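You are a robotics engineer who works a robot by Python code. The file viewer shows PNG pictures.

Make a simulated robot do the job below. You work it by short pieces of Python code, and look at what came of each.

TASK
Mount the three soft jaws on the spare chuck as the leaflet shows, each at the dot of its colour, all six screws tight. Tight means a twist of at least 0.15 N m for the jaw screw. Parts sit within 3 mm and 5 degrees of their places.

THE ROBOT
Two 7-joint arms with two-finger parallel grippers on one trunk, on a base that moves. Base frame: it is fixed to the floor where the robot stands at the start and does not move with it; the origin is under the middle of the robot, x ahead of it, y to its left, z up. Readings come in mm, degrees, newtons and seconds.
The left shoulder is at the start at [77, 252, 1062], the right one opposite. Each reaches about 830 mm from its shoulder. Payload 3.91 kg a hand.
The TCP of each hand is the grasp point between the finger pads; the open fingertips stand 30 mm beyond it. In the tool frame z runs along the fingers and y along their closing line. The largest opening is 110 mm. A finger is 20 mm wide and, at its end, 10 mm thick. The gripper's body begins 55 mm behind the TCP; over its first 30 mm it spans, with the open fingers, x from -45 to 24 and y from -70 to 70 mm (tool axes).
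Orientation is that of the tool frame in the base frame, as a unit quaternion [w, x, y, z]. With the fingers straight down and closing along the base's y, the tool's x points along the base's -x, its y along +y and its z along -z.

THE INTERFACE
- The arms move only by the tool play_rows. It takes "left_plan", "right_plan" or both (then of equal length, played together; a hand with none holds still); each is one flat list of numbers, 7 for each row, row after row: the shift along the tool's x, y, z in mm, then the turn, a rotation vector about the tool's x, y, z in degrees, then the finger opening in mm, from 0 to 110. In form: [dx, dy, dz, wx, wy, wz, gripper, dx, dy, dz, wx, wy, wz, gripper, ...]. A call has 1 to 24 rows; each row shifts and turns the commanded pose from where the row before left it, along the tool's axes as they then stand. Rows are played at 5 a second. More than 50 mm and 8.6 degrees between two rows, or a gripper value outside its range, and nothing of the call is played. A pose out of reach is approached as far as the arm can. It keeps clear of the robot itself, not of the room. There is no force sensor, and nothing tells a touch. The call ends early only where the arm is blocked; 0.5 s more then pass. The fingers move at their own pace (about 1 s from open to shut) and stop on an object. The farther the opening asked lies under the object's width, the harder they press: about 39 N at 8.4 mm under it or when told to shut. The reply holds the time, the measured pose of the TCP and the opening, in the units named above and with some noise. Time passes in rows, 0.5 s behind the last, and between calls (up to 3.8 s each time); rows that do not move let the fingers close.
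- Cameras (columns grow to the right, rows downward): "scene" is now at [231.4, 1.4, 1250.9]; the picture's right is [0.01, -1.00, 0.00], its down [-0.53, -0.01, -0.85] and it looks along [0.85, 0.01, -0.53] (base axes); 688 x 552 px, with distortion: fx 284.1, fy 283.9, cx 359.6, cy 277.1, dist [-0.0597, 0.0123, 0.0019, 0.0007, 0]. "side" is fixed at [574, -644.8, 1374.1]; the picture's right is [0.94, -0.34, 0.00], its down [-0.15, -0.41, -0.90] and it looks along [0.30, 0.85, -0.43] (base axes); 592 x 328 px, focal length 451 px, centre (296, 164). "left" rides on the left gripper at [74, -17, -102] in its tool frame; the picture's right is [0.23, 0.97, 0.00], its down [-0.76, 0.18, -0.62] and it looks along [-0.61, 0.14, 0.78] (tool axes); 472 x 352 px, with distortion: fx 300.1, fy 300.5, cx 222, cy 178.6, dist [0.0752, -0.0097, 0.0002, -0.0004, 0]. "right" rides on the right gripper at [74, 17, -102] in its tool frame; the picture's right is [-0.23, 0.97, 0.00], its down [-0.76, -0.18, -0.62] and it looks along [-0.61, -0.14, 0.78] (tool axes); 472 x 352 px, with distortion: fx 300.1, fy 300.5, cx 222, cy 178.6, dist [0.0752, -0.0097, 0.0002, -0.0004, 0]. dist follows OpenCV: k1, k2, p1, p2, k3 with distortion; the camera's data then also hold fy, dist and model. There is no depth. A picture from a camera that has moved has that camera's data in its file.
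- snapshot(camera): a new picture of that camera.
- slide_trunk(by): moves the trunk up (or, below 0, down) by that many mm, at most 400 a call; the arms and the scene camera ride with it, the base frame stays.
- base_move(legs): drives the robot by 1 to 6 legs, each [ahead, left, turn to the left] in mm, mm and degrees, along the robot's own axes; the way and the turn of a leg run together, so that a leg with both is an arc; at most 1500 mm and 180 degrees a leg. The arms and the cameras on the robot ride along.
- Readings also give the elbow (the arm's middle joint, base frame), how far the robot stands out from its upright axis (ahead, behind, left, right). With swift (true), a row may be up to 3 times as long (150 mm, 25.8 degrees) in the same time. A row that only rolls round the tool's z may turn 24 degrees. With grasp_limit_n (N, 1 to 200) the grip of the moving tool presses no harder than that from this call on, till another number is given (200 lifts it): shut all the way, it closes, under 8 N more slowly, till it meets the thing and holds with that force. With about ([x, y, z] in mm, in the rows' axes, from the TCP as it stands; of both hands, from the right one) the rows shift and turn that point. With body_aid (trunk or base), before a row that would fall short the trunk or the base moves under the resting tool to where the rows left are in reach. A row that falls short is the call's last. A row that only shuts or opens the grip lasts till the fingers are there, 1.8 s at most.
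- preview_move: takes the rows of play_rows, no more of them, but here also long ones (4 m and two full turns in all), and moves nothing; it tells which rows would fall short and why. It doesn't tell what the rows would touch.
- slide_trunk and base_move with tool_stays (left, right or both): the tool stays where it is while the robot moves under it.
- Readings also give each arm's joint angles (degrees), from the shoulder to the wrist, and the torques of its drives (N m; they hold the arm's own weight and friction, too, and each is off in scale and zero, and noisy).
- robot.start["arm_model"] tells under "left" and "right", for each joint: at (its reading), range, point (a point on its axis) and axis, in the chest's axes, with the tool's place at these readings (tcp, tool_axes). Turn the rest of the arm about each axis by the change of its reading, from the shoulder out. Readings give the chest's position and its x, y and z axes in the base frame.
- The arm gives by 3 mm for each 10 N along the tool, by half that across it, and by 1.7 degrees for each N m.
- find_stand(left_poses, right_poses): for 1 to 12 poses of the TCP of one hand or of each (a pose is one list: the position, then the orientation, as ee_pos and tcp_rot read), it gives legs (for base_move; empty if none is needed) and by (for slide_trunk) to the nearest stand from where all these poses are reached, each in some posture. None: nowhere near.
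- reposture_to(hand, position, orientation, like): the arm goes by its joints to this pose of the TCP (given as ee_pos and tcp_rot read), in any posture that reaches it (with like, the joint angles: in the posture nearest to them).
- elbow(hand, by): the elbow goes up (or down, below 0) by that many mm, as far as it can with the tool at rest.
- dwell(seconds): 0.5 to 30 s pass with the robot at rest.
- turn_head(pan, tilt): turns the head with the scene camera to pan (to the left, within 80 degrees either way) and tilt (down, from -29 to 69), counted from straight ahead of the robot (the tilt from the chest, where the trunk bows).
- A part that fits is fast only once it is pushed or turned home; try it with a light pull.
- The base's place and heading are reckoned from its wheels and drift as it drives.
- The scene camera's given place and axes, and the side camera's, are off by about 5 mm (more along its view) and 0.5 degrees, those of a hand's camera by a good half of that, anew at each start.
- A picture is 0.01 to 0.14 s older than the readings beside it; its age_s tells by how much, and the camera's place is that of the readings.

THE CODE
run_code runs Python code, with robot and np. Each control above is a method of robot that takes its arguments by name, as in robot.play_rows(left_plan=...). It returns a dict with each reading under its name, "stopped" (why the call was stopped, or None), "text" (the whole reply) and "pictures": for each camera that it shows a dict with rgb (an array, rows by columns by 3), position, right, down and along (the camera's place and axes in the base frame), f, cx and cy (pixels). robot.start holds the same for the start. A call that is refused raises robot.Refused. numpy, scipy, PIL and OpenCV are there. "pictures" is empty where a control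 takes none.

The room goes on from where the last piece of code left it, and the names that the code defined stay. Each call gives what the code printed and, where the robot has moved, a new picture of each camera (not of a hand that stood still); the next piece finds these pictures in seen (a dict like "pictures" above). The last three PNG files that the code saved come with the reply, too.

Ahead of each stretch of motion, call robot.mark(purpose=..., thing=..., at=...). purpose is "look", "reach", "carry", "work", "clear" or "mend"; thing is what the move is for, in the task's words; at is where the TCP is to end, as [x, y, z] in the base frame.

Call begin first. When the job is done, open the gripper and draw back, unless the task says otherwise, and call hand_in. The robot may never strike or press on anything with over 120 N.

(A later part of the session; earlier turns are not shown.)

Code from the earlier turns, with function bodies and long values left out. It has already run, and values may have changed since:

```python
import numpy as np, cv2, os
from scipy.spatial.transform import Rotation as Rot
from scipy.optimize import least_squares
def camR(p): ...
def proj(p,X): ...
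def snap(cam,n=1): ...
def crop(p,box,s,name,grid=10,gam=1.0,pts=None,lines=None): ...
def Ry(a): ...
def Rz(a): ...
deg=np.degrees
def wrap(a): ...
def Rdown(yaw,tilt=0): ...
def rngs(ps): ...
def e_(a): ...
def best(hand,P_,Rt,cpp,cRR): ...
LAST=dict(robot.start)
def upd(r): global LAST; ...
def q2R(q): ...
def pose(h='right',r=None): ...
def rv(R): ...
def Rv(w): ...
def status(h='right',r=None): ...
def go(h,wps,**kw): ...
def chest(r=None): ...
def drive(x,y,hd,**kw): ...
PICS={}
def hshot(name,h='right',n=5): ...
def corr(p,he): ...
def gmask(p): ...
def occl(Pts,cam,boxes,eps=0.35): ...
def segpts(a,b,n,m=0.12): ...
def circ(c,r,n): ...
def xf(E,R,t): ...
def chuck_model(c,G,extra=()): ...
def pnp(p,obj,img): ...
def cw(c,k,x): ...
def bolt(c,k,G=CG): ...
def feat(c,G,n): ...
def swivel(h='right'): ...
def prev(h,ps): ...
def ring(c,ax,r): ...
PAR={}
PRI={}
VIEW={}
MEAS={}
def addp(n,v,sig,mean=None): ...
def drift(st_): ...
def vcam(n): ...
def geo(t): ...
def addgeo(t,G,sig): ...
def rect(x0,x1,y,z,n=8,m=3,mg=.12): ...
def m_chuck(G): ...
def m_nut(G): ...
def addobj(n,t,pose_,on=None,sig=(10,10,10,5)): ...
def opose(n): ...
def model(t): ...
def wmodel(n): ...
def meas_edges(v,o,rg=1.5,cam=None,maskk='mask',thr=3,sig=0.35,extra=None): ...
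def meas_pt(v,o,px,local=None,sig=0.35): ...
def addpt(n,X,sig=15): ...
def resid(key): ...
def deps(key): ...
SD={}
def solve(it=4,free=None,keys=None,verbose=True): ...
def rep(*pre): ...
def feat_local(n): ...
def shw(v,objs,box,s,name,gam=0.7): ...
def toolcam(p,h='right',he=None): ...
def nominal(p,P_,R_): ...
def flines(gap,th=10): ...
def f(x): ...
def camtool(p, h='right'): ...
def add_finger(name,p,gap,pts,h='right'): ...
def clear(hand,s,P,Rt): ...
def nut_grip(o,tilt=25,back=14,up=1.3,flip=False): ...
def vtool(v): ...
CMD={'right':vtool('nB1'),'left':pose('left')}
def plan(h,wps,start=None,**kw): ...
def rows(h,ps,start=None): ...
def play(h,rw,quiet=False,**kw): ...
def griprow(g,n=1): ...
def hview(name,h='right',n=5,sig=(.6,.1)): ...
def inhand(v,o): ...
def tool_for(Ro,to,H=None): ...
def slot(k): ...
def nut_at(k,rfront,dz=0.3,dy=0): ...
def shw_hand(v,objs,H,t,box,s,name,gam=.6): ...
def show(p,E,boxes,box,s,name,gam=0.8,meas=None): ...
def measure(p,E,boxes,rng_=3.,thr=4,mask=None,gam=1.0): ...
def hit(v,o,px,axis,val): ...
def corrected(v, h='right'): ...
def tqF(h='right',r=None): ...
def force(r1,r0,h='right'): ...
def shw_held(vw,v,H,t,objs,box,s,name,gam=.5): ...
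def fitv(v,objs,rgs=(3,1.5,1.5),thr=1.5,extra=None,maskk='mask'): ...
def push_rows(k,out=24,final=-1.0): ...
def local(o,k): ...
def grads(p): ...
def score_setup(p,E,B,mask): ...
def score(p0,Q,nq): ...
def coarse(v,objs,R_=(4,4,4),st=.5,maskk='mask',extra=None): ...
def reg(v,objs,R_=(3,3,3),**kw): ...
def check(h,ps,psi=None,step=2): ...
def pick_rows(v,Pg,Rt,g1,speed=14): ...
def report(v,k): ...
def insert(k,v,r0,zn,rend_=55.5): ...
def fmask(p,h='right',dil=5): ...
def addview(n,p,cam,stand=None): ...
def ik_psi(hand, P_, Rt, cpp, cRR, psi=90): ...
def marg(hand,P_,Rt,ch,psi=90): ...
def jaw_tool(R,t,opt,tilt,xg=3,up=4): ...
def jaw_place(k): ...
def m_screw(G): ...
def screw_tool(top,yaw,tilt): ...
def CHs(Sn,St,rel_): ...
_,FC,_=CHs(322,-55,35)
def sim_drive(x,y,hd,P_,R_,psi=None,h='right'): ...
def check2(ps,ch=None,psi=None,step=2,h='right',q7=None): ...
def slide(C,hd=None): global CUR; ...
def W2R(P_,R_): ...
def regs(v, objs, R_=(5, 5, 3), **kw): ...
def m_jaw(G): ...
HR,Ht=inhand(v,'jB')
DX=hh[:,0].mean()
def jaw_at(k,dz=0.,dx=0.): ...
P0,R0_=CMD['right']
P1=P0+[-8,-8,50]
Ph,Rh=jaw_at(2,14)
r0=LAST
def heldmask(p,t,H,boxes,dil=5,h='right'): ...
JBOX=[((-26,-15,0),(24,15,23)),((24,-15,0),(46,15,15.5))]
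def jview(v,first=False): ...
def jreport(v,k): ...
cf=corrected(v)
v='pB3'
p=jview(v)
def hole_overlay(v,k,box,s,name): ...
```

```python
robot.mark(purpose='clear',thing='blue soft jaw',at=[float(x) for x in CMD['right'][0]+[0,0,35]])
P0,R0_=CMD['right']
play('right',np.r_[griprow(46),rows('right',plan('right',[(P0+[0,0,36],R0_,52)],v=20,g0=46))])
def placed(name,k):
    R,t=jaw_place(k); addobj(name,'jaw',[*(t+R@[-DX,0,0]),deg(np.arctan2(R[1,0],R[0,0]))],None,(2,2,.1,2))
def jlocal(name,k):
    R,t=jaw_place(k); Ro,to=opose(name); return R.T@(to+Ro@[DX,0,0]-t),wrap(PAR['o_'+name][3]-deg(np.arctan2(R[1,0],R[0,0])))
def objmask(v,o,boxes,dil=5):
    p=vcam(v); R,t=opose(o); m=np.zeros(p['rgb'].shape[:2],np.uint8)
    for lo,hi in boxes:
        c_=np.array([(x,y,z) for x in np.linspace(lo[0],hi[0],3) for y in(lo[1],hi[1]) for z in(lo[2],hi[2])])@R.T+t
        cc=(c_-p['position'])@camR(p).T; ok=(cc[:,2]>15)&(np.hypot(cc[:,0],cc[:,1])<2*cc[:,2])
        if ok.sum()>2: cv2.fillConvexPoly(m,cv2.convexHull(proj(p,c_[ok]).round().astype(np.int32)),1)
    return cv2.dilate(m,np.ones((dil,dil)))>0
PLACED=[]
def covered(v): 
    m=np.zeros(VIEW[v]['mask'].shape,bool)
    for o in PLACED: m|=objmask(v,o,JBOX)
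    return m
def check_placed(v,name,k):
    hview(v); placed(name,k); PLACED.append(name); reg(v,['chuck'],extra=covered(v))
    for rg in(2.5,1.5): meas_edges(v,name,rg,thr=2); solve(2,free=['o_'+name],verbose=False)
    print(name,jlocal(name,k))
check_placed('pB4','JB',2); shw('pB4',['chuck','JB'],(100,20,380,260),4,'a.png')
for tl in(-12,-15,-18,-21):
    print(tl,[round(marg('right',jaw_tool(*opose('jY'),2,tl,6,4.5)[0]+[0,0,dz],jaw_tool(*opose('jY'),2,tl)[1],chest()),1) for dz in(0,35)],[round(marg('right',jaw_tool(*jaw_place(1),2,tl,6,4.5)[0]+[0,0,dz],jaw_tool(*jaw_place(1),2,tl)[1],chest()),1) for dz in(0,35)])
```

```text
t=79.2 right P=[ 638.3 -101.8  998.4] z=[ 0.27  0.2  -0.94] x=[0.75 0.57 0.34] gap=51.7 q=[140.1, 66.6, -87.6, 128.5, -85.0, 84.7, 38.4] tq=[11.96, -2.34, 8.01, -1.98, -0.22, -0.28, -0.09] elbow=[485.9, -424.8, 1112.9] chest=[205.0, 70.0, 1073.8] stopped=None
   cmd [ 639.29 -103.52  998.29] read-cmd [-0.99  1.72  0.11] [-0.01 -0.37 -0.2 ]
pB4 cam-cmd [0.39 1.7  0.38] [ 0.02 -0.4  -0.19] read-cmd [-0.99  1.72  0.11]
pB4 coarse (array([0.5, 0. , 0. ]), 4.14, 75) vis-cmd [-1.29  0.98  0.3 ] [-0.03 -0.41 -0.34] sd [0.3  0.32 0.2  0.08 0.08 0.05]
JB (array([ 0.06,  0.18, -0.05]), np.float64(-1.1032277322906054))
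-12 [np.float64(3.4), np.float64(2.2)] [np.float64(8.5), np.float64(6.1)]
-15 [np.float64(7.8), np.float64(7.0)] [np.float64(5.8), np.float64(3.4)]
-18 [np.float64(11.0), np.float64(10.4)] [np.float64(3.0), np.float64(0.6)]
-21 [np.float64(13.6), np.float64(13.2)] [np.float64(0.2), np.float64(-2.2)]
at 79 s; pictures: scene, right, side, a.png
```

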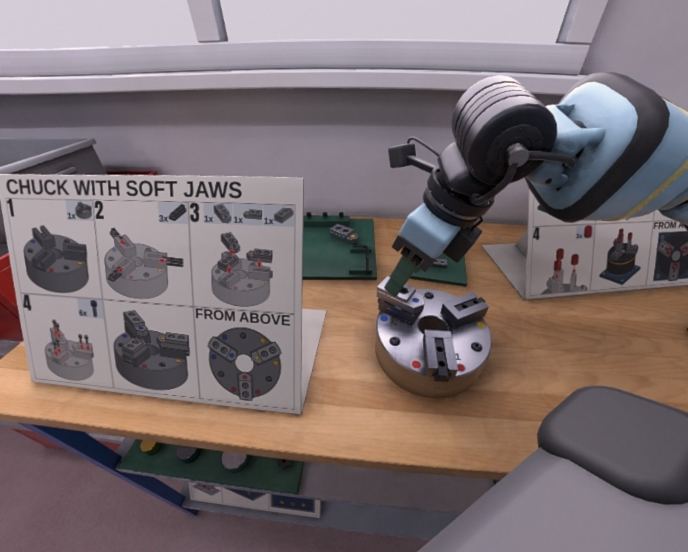

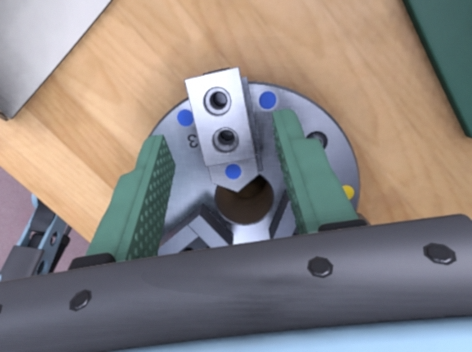

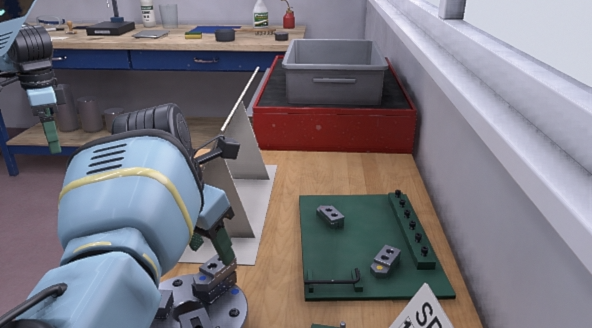

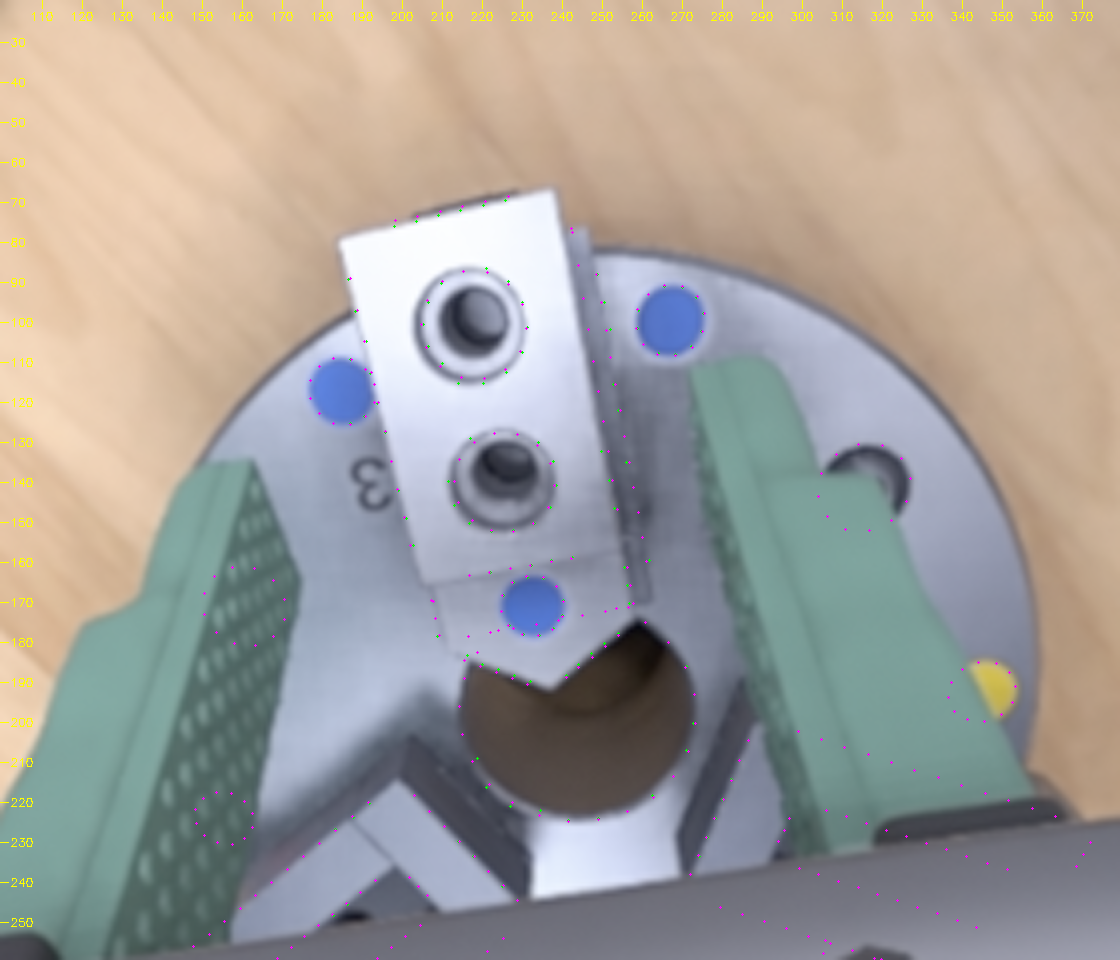

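```python
Pg,Rt=jaw_tool(*opose('jY'),2,-14,6,4.5)
ps=plan('right',[((730,-110,998),R0_,52),(*W2R(Pg+[-25,0,45],Rt),48),(*W2R(Pg+[0,0,33],Rt),48,20)],blend=30); check2(ps); prev('right',ps)
robot.mark(purpose='reach',thing='yellow soft jaw',at=[float(x) for x in Pg])
play('right',rows('right',ps))
v='jY1'; p=hview(v); reg(v,['jY'])
shw(v,['jY'],(60,0,400,260),3,'a.png',.6)
```

```text
[ 677. -106.  998.] [140  65 -90 121 -85  83  32] [139.  82.] 
[ 761. -107.  988.] [135  57 -89 102 -87  82  21] [125.  82.] 
[844. -99. 963.] [130  46 -88  79 -88  82   9] [124. 101.] 
[914. -92. 941.] [127  32 -88  51 -88  82  -6] [80. 62.] 
[941. -91. 929.] [126  23 -88  32 -87  82 -16] [63. 45.] 
10 rows: every row is in reach
t=81.7 right P=[941.1 -90.8 930.3] z=[ 0.2   0.15 -0.97] x=[0.77 0.59 0.25] gap=47.9 q=[126.8, 22.9, -90.6, 31.8, -84.8, 80.4, -16.2] tq=[23.27, -0.67, 4.77, -0.35, -0.05, -0.4, -0.03] elbow=[605.0, -203.0, 1091.4] chest=[204.0, 70.1, 1075.9] stopped=None
   cmd [941.33 -91.32 929.02] read-cmd [-0.23  0.52  1.28] [ 0.23 -0.35 -0.05]
jY1 cam-cmd [ 0.33 -0.69  2.47] [ 0.3  -0.4  -0.09] read-cmd [-0.23  0.52  1.28]
jY1 coarse (array([-0.5, -0.5,  0. ]), 3.92, 88) vis-cmd [-0.83 -0.1   1.91] [ 0.33 -0.41 -0.18] sd [0.26 0.28 0.23 0.09 0.08 0.09]
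at 82 s; pictures: scene, right, side, a.png
```

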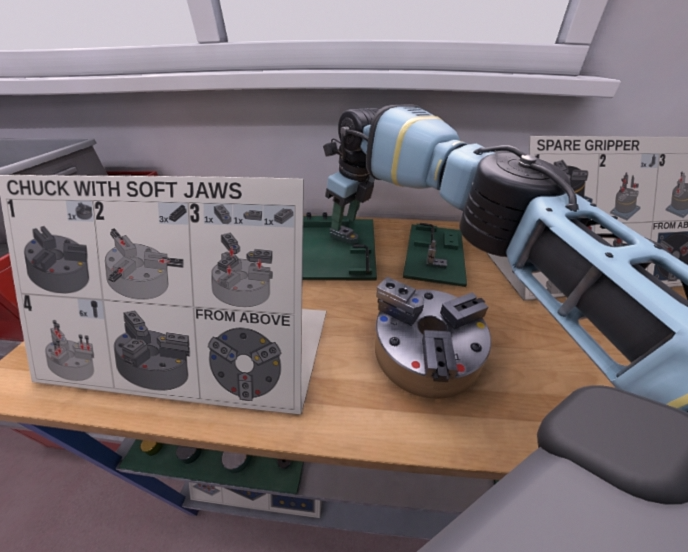

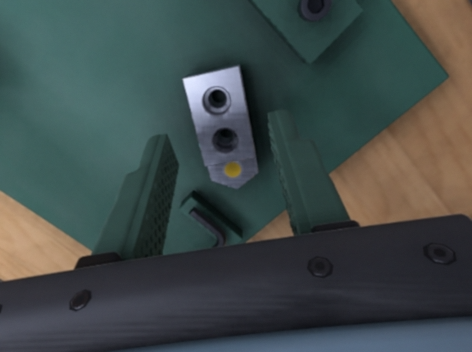

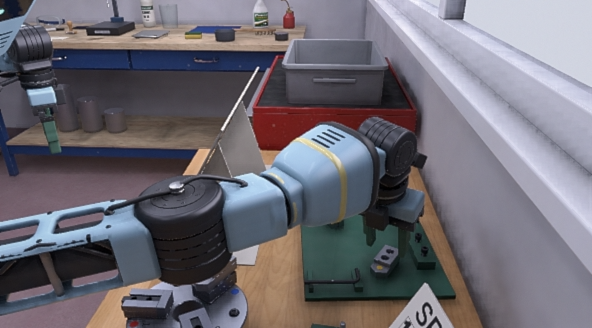

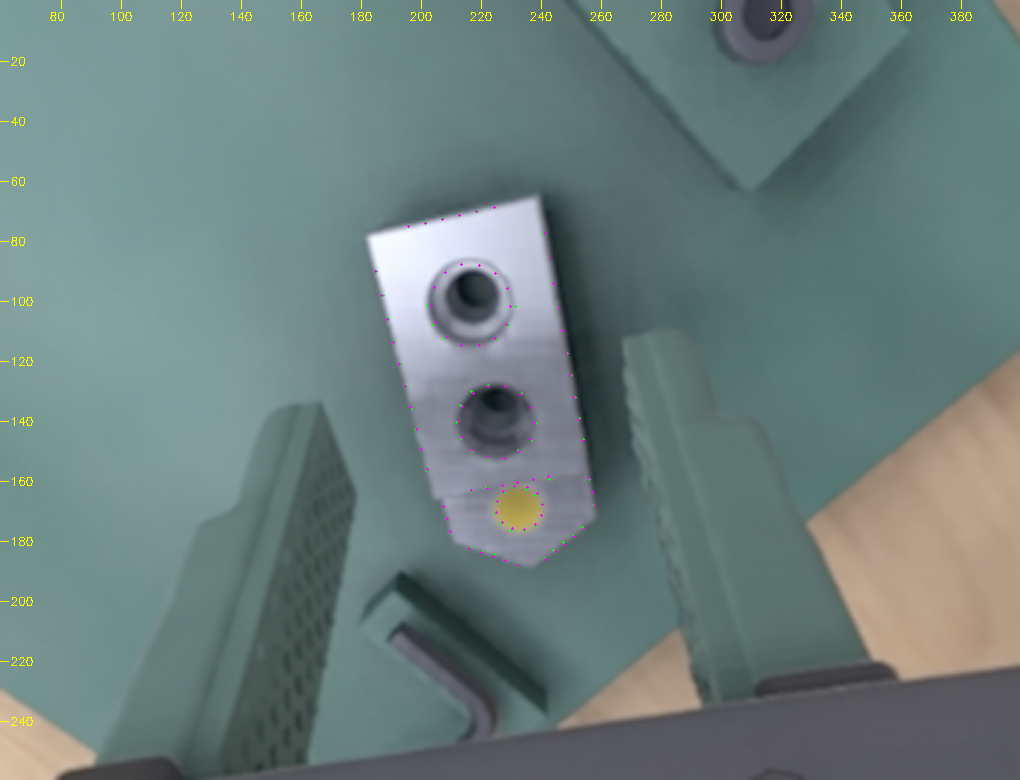

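```python
play('right',pick_rows('jY1',Pg,Rt,41))
def inhand_sq(v,o,t='jaw'):
    # pose in the hand, squared to the pads; x and z from the picture
    HR_,Ht_=inhand(v,o); b=np.arctan2(HR_[0,2],HR_[2,2]); HR_=Ry(b)@(np.eye(3) if HR_[1,1]>0 else Rz(np.pi))
    tc=toolcam(VIEW[v]); E,B=model(t); Ht_=Ht_.copy()
    for rg in(2,1.5):
        ok,m,nq,gm=measure(tc,xf(E,HR_,Ht_),[(HR_@b_[0],HR_@b_[1]+Ht_,b_[2],b_[3]) for b_ in B],rg,thr=2,mask=VIEW[v]['mask']); H0=Ht_.copy()
        s=least_squares(lambda x:np.r_[((proj(tc,E[ok,:3]@HR_.T+x)-m[ok])*nq[ok]).sum(1)/.35,(x-H0)/.5],Ht_,loss='soft_l1'); Ht_=s.x
    return HR_,Ht_
v='jY2'; p=hview(v); reg(v,['jY']); print(*inhand(v,'jY'))
HR,Ht=inhand_sq(v,'jY'); print(HR,Ht); del MEAS[(v,'jY')]
E,B=model('jaw'); show(toolcam(p),xf(E,HR,Ht),[],(140,40,320,240),6,'a.png',.7)
P0,R0_=CMD['right']; Ph,Rh=jaw_at(1,14)
wps=[(P0+[0,0,22],R0_,None,20),(P0+[-30,-5,60],R0_,None),((790,-150,990),Rdown(-185,-12),None),((650,-190,1000),Rdown(-245,-12),None),(*W2R(Ph+[0,0,14],Rh),None),(*W2R(Ph,Rh),None,15)]
ps=plan('right',wps,blend=22); check2(ps); prev('right',ps)
```

```text
t=83.5 right P=[941.4 -91.2 894.5] z=[ 0.19  0.14 -0.97] x=[0.77 0.59 0.24] gap=29.5 q=[123.7, 22.9, -90.9, 31.8, -85.2, 77.9, -16.4] tq=[23.67, -1.01, 4.87, -0.48, 0.07, -0.31, -0.05] elbow=[606.9, -202.7, 1073.8] chest=[204.0, 70.3, 1075.9] stopped=None
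   cmd [940.94 -91.93 894.11] read-cmd [0.46 0.73 0.39] [ 0.02 -0.22 -0.09]
jY2 cam-cmd [ 1.43 -0.57  1.5 ] [ 0.15 -0.32 -0.11] read-cmd [0.46 0.73 0.39]
jY2 coarse (array([-0.5,  0. , -2. ]), 3.39, 69) vis-cmd [-0.04  0.19  2.22] [ 0.18 -0.29 -0.25] sd [0.22 0.23 0.19 0.09 0.09 0.09]
[[-0.97  0.    0.24]
 [ 0.    1.    0.  ]
 [-0.24  0.   -0.97]] [ 3.41 -0.29 38.26]
[[-0.97  0.    0.24]
 [ 0.    1.    0.  ]
 [-0.24  0.   -0.97]] [ 3.29 -0.29 38.38]
[941. -92. 905.] [124  23 -90  32 -86  79 -16] [76. 58.] 
[909. -99. 952.] [129  33 -91  52 -86  83  -4] [78. 60.] 
[ 860. -119.  969.] [133  43 -92  72 -89  85  22] [119.  69.] 
[ 813. -140.  983.] [136  50 -93  86 -90  90  45] [128.  88.] 
[ 771. -155.  991.] [139  55 -94  97 -90  94  66] [134. 107.] 
[ 733. -166.  994.] [141  59 -94 105 -90  98  87] [131. 105.] 
[ 695. -177.  997.] [143  62 -95 112 -87 102 107] [135. 112.] 
[ 657. -188.  999.] [146  65 -97 118 -84 106 126] [145. 126.] 
[ 620. -187.  994.] [146  66 -96 124 -80 109 147] [145. 127.] 
[ 607. -186.  978.] [143  66 -95 127 -81 109 155] [141. 123.] 
19 rows: every row is in reach
at 84 s; pictures: scene, right, side, a.png
```

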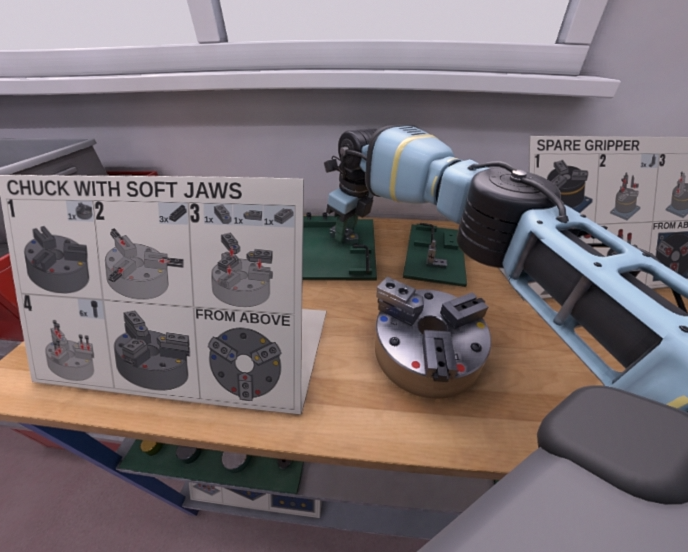

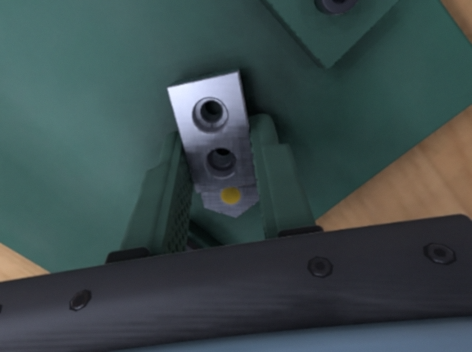

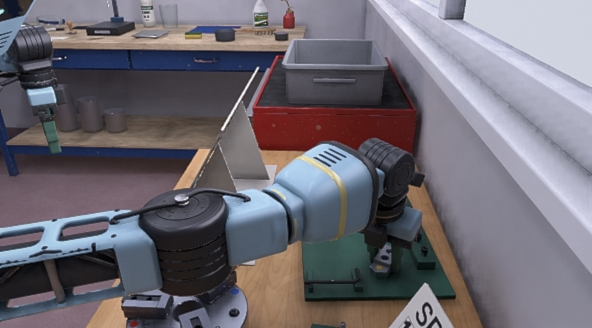

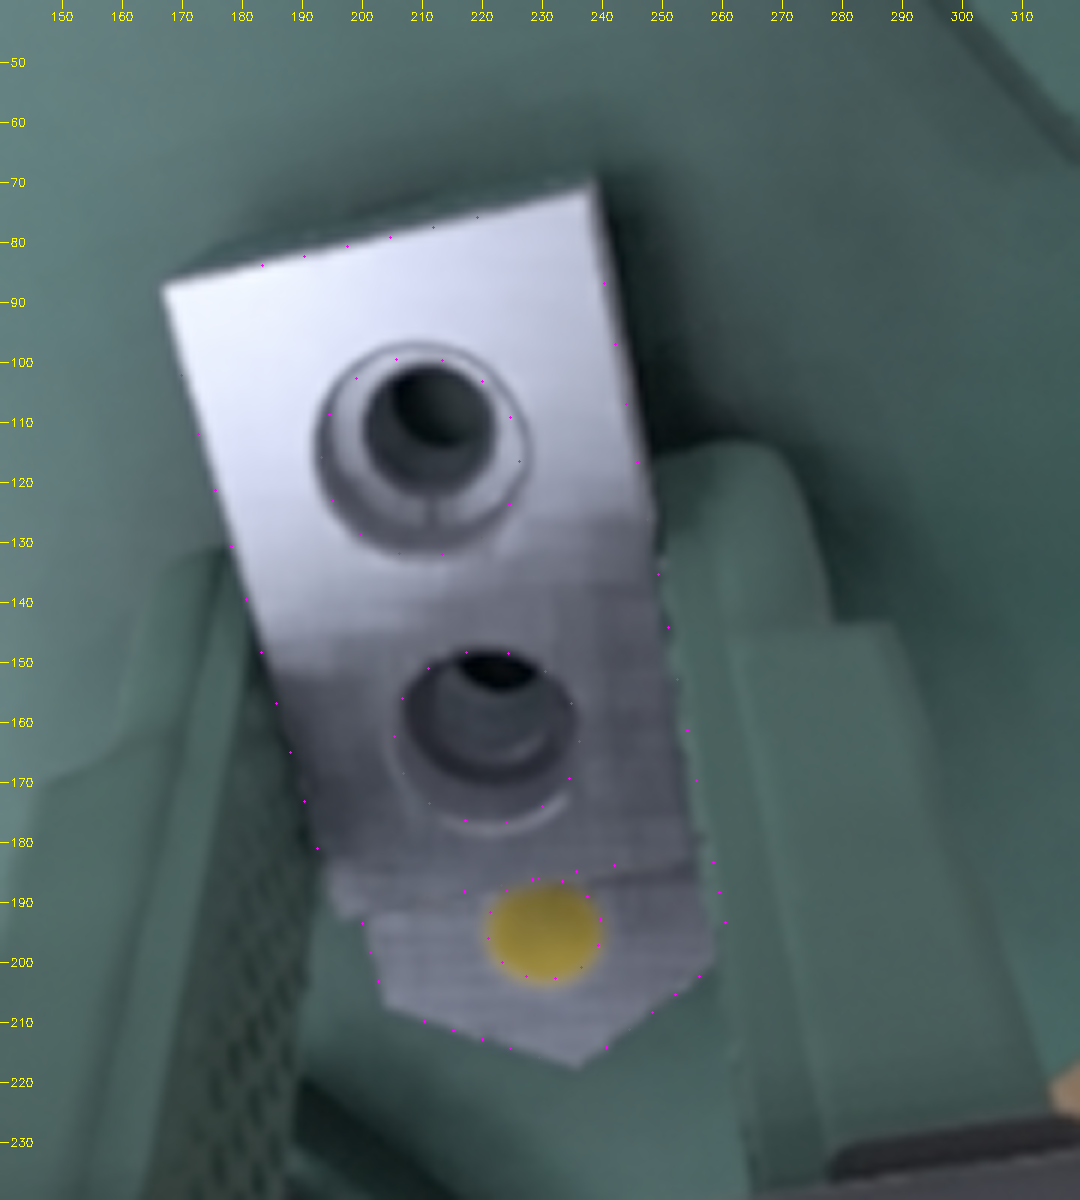

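```python
Ht[1]=-0.12
Ph,Rh=jaw_at(1,4)
wps=wps[:4]+[(*W2R(Ph+[0,0,22],Rh),None),(*W2R(Ph,Rh),None,12)]
robot.mark(purpose='carry',thing='yellow soft jaw',at=[float(x) for x in jaw_at(1)[0]])
go('right',wps,blend=18); r0=LAST
def jview(v,first=False):
    p=hview(v); p['mask']=p['mask']|heldmask(p,'jaw',(HR,Ht),JBOX)|covered(v)
    (regs if first else reg)(v,['chuck']); return p
v='pY1'; p=jview(v); jreport(v,1)
shw_hand(v,['chuck','JB'],(HR,Ht),'jaw',(80,20,380,260),4,'a.png',.7)
```

```text
t=87.9 right P=[ 607.4 -185.9  966.8] z=[ 0.04 -0.23 -0.97] x=[ 0.12 -0.96  0.24] gap=29.5 q=[147.4, 66.2, -100.9, 127.6, -80.8, 105.8, 155.2] tq=[11.46, -3.51, 7.68, -1.78, -0.17, 0.13, -0.07] elbow=[482.6, -426.3, 1126.5] chest=[205.5, 70.2, 1071.9] stopped=None
   cmd [ 607.61 -185.58  967.57] read-cmd [-0.21 -0.32 -0.77] [ 0.17 -0.59 -0.09]
pY1 cam-cmd [-0.06 -0.39  0.24] [ 0.08 -0.48 -0.11] read-cmd [-0.21 -0.32 -0.77]
pY1 coarse (array([0. , 1. , 0.5]), 3.99, 47) vis-cmd [-1.58  0.99 -0.59] [ 0.17 -0.47 -0.23] sd [0.24 0.28 0.19 0.08 0.07 0.06]
jaw offset (to nose, left, up) [ 0.92 -0.28  3.39] [-0.49 -0.11 -0.08]
at 88 s; pictures: scene, right, side, a.png
```

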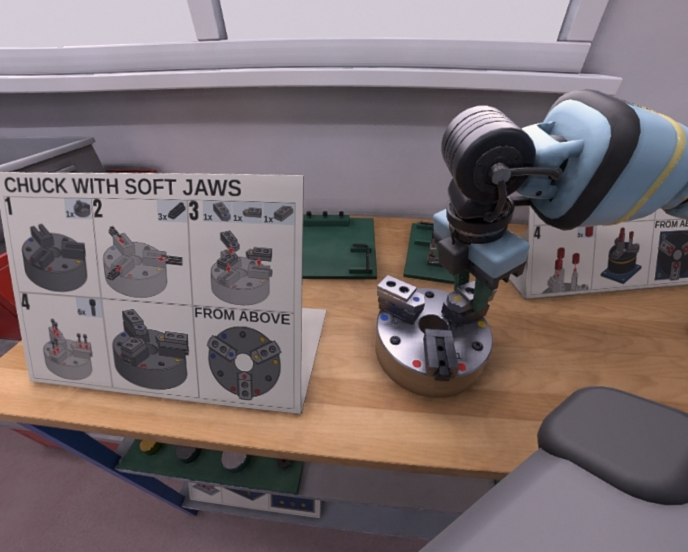

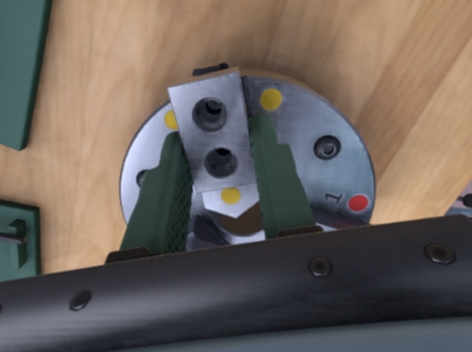

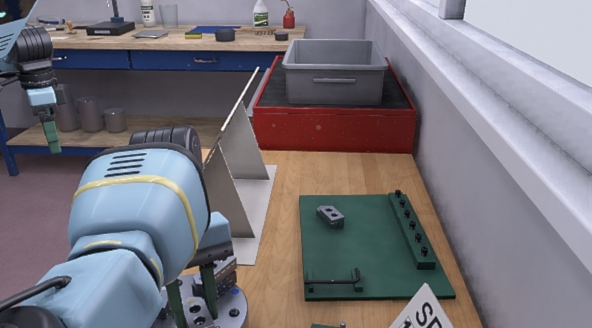

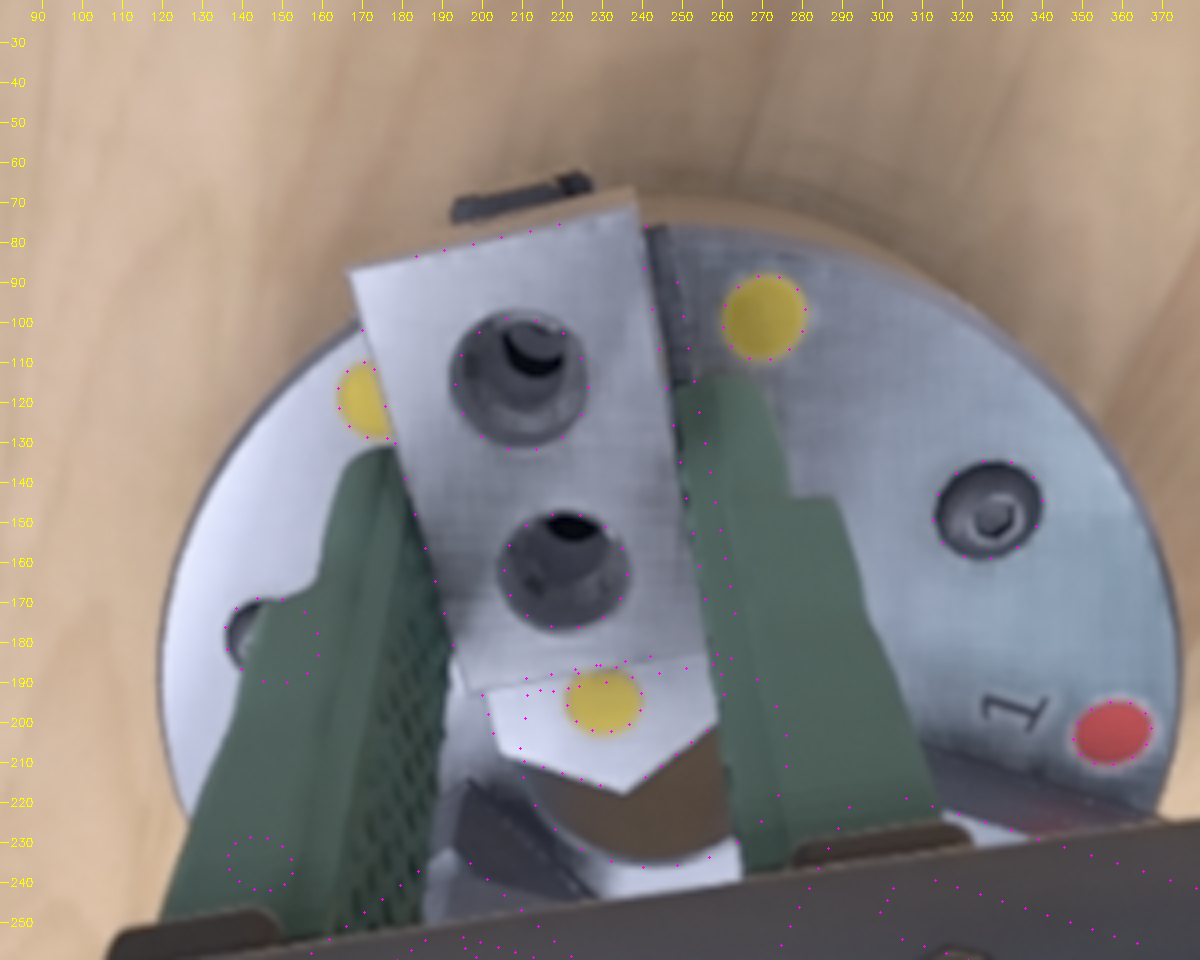

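```python
def joff(v,k):
    P_,R_=vtool(v); R,t=jaw_place(k); return R.T@(P_+R_@(Ht+HR@[DX,0,0])-t)
def set_down(v,k,name):
    cf=corrected(v); go('right',[(*cf(*jaw_at(k,1.2)),None)],v=3,quiet=True)
    v=name+'a'; jview(v); jreport(v,k); o=joff(v,k); R,t=jaw_place(k); P0,R0_=CMD['right']
    d=np.where(np.abs(o[:2])>0.2,-o[:2],0); d=R@np.r_[d,0]
    play('right',rows('right',[(P0+d,R0_,0),(P0+d+[0,0,-o[2]*.5],R0_,0),(P0+d+[0,0,-o[2]-.5],R0_,0)])); print(force(LAST,r0))
    v=name+'b'; jview(v); jreport(v,k); return v
v=set_down(v,1,'pY2'); hole_overlay(v,1,(175,55,255,185),8,'a.png')
```

```text
pY2a cam-cmd [1.9  2.05 0.92] [ 0.   -0.34 -0.22] read-cmd [-0.63  1.42 -0.26]
pY2a coarse (array([0. , 0.5, 0. ]), 3.94, 47) vis-cmd [-0.89  1.78  0.19] [ 0.08 -0.37 -0.3 ] sd [0.25 0.28 0.2  0.08 0.08 0.06]
jaw offset (to nose, left, up) [ 0.65 -0.7   2.  ] [ 0.12  0.08 -0.07]
t=89.5 right P=[ 607.8 -187.4  963.2] z=[ 0.03 -0.24 -0.97] x=[ 0.12 -0.96  0.24] gap=29.5 q=[146.8, 66.2, -101.2, 127.3, -81.1, 105.8, 154.8] tq=[11.37, -3.44, 7.54, -1.79, -0.19, 0.14, -0.08] elbow=[484.4, -424.2, 1123.1] chest=[205.4, 70.2, 1071.9] stopped=None
   cmd [ 607.12 -187.15  962.87] read-cmd [ 0.68 -0.25  0.33] [ 0.21 -0.33 -0.1 ]
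[ 0.08 -0.23 -0.36]
pY2b cam-cmd [1.98 1.9  0.87] [-0.04 -0.29 -0.18] read-cmd [ 0.68 -0.25  0.33]
pY2b coarse (array([0. , 0.5, 0.5]), 3.67, 43) vis-cmd [-0.47  1.39 -0.19] [ 0.01 -0.28 -0.25] sd [0.24 0.28 0.2  0.08 0.07 0.06]
jaw offset (to nose, left, up) [-0.47 -0.32 -0.86] [ 0.21  0.13 -0.02]
at 90 s; pictures: scene, right, side, a.png
```

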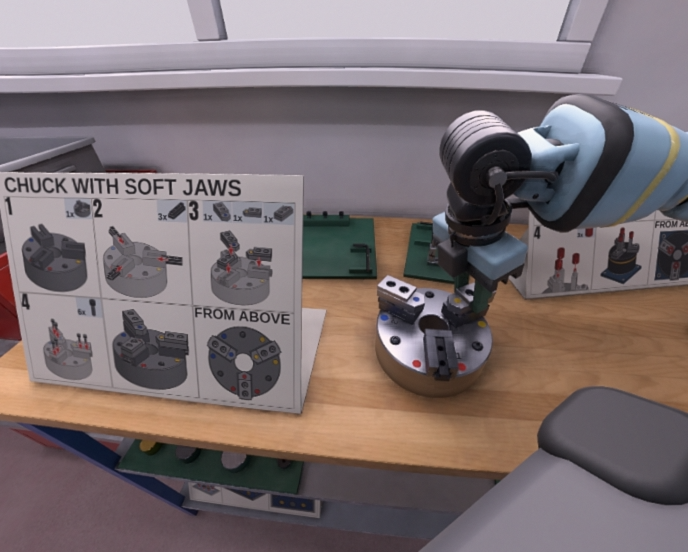

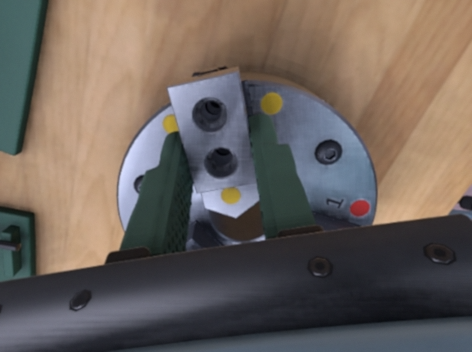

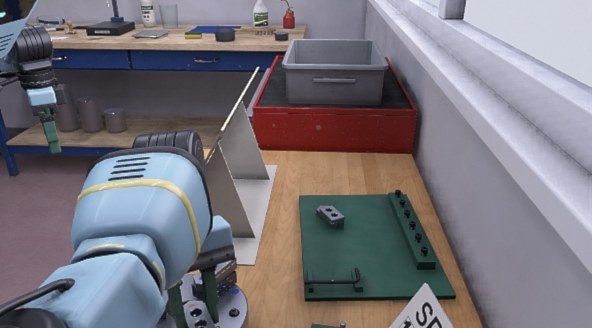

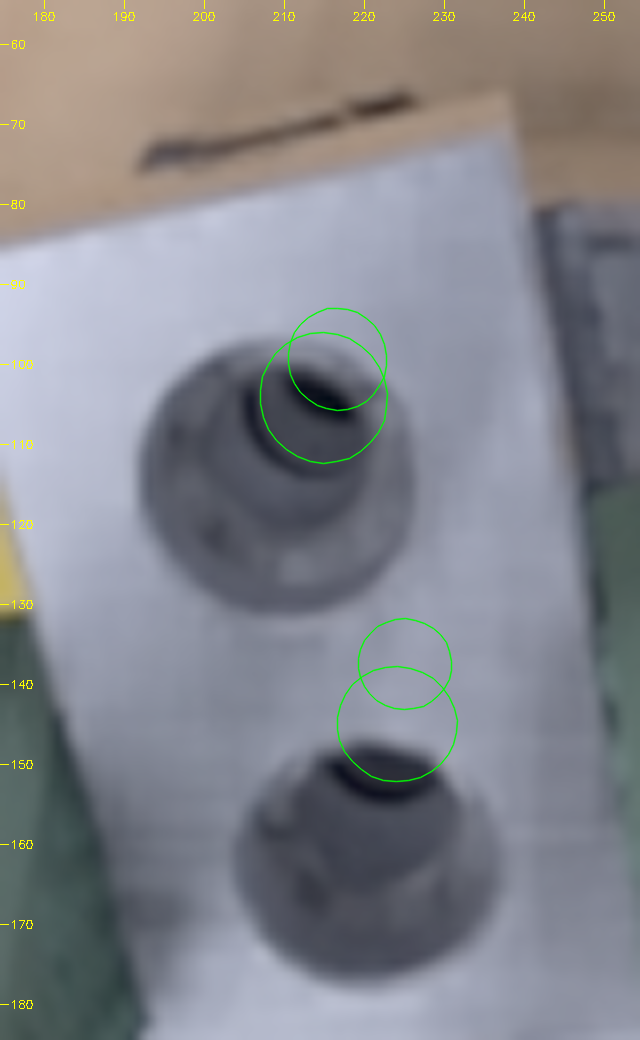

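```python
print('red jaw rear face',hit('nC2','jR',[(352.3,64),(361.5,91),(368,108),(377,1)],0,-25.7))
print('red jaw side bottom',hit('nA2','jR',[(298,85),(360,45),(302.5,107.5),(306,119)],1,15))
print('blue nose bottom',hit('nC2','jB',[(346.5,143.7),(355,165)],0,37))
PRI['o_JB'][1][2]=5
for rg in(2.5,1.5,1.5): meas_edges('pB4','JB',rg,thr=2); solve(2,free=['o_JB'],verbose=False)
print(jlocal('JB',2),SD['o_JB'])
D5=snap('side',8); addview('D5',D5,'side'); S8=snap('scene',8); addview('S8',S8,'scene'); reg2=coarse('S8',['chuck'],(4,4,4),extra=covered('S8')); fitv('S8',['chuck'],(1.5,1.5),extra=covered('S8'))
shw('S8',['chuck','JB'],(365,262,445,345),12,'a.png',.6); crop(S8,(365,262,505,375),8,'b.png',gam=.5)
crop(PICS['nA2'],(280,0,472,170),6,'c.png',gam=.4)
```

```text
red jaw rear face [[-25.7  -14.     2.14]
 [-25.7  -14.65  15.06]
 [-25.7  -14.69  22.95]
 [-25.7    9.32   1.15]]
red jaw side bottom [[-24.67  15.     0.95]
 [  1.44  15.     1.24]
 [-26.04  15.    16.04]
 [-26.26  15.    23.33]]
blue nose bottom [[ 37.   -14.68   0.67]
 [ 37.   -15.33  14.81]]
(array([ 0.48, -0.04, -1.89]), np.float64(-1.1289088699904255)) [0.08 0.05 0.27 0.15]
at 90 s; pictures: a.png, b.png, c.png
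```

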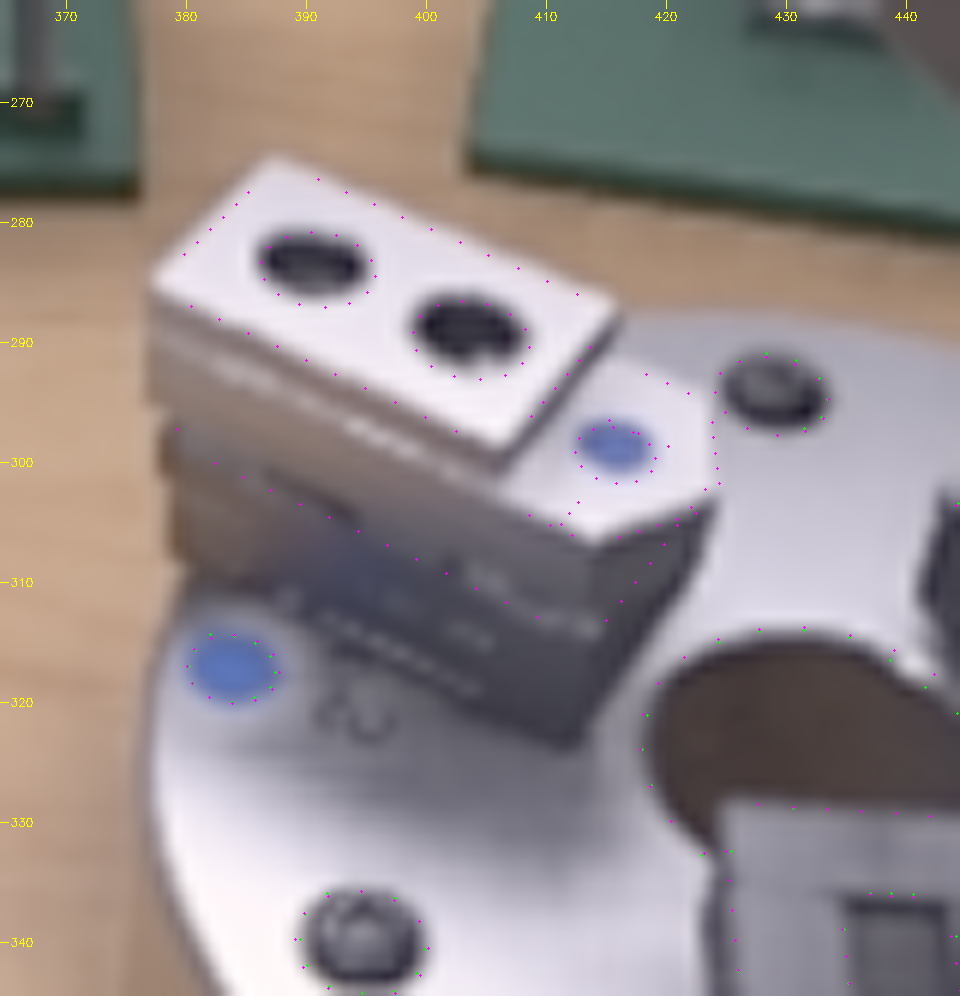

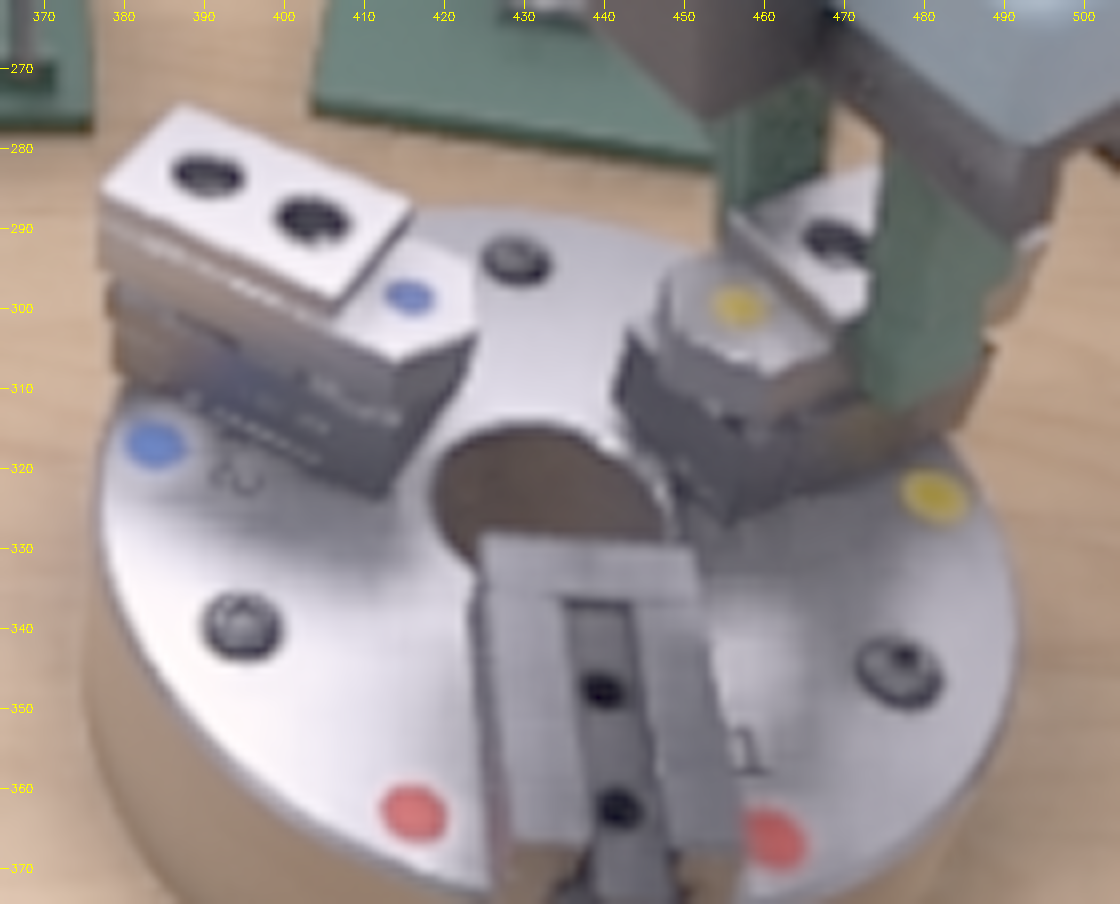

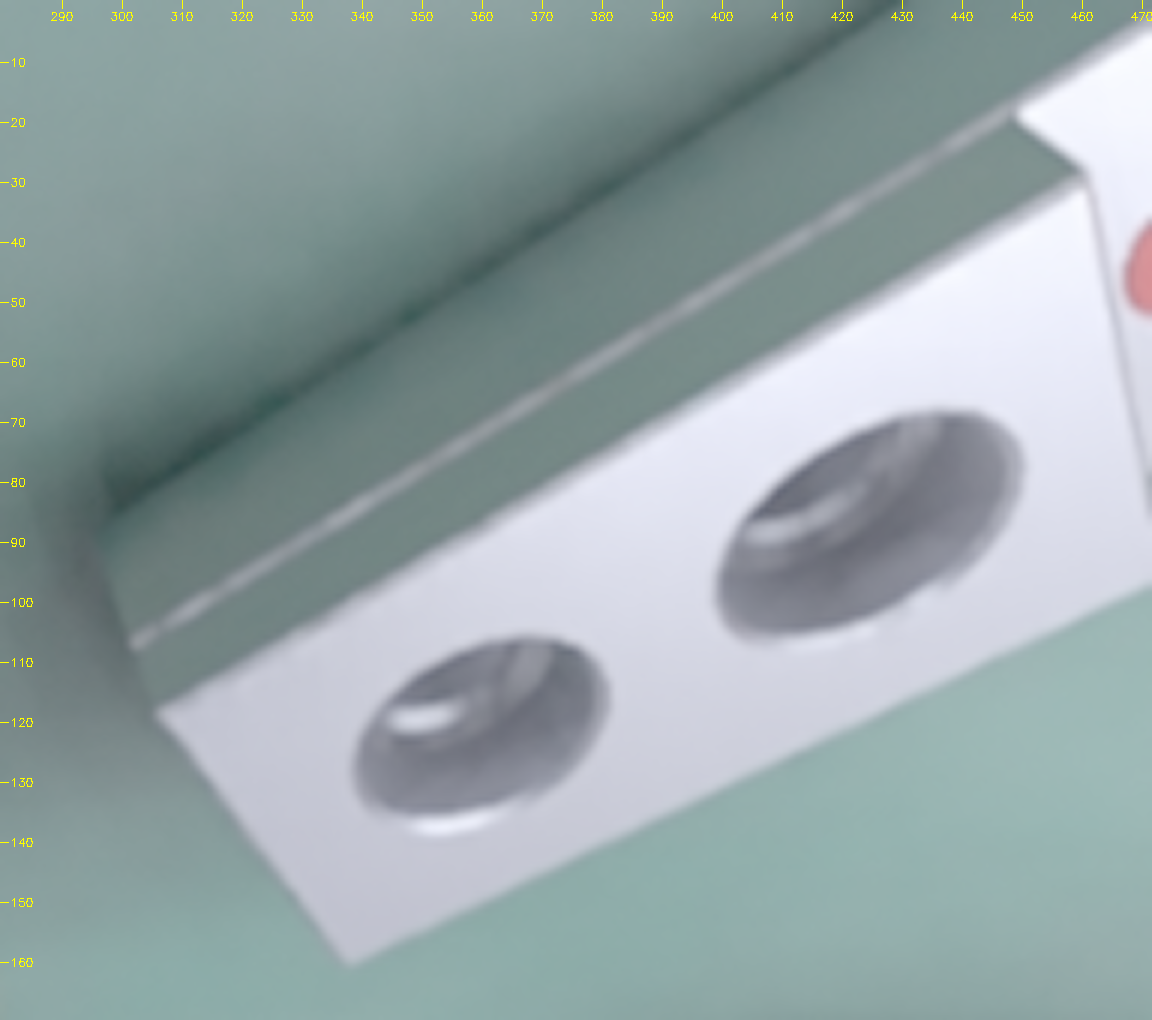

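```python
R,t=jaw_place(1); P0,R0_=CMD['right']; d=R@[0.35,0.25,0]
play('right',rows('right',[(P0+d,R0_,0),(P0+d+[0,0,-.7],R0_,0)]),quiet=True); print(force(LAST,r0))
v='pY3'; jview(v); jreport(v,1)
robot.mark(purpose='clear',thing='yellow soft jaw',at=[float(x) for x in CMD['right'][0]+[0,0,36]])
P0,R0_=CMD['right']
play('right',np.r_[griprow(46),rows('right',plan('right',[(P0+[0,0,36],R0_,52)],v=20,g0=46))])
def placed(name,k):
    R,t=jaw_place(k); addobj(name,'jaw',[*(t+R@[-DX,0,-1.0]),deg(np.arctan2(R[1,0],R[0,0]))],None,(2,2,.1,2))
placed('JB',2)
for rg in(2.5,1.5): meas_edges('pB4','JB',rg,thr=2); meas_edges('S8','JB',1.2,thr=2); solve(2,free=['o_JB'],verbose=False)
print(jlocal('JB',2))
check_placed('pY4','JY',1); shw('pY4',['chuck','JY','JB'],(100,20,380,260),4,'a.png')
```

```text
[ 0.73 -0.28 -0.82]
pY3 cam-cmd [2.34 1.48 1.26] [-0.04 -0.28 -0.17] read-cmd [ 0.97 -0.57  0.73]
pY3 coarse (array([0. , 0.5, 1. ]), 3.67, 43) vis-cmd [-0.16  1.    0.13] [-0.   -0.3  -0.26] sd [0.25 0.28 0.2  0.08 0.07 0.06]
jaw offset (to nose, left, up) [-0.55 -0.33 -1.24] [ 0.2   0.14 -0.03]
t=92.0 right P=[ 606.8 -186.   997.8] z=[ 0.03 -0.24 -0.97] x=[ 0.12 -0.96  0.24] gap=51.8 q=[149.6, 65.3, -98.0, 125.3, -76.8, 109.7, 154.3] tq=[11.11, -4.59, 7.18, -2.53, -0.16, 0.16, 0.0] elbow=[483.9, -420.9, 1133.0] chest=[205.4, 70.2, 1071.9] stopped=None
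   cmd [ 606.83 -186.83  998.17] read-cmd [-0.03  0.83 -0.37] [ 0.21 -0.33 -0.1 ]
(array([ 0.16, -0.04, -0.99]), np.float64(-0.6475613782551477))
pY4 cam-cmd [-0.16  0.79 -0.82] [ 0.06 -0.44 -0.13] read-cmd [-0.03  0.83 -0.37]
pY4 coarse (array([0. , 1.5, 0. ]), 3.32, 62) vis-cmd [-1.52  1.79 -0.29] [ 0.14 -0.46 -0.29] sd [0.29 0.32 0.25 0.08 0.08 0.06]
JY (array([-0.69,  0.12, -1.05]), np.float64(-0.3171788940924216))
at 92 s; pictures: scene, right, side, a.png
```

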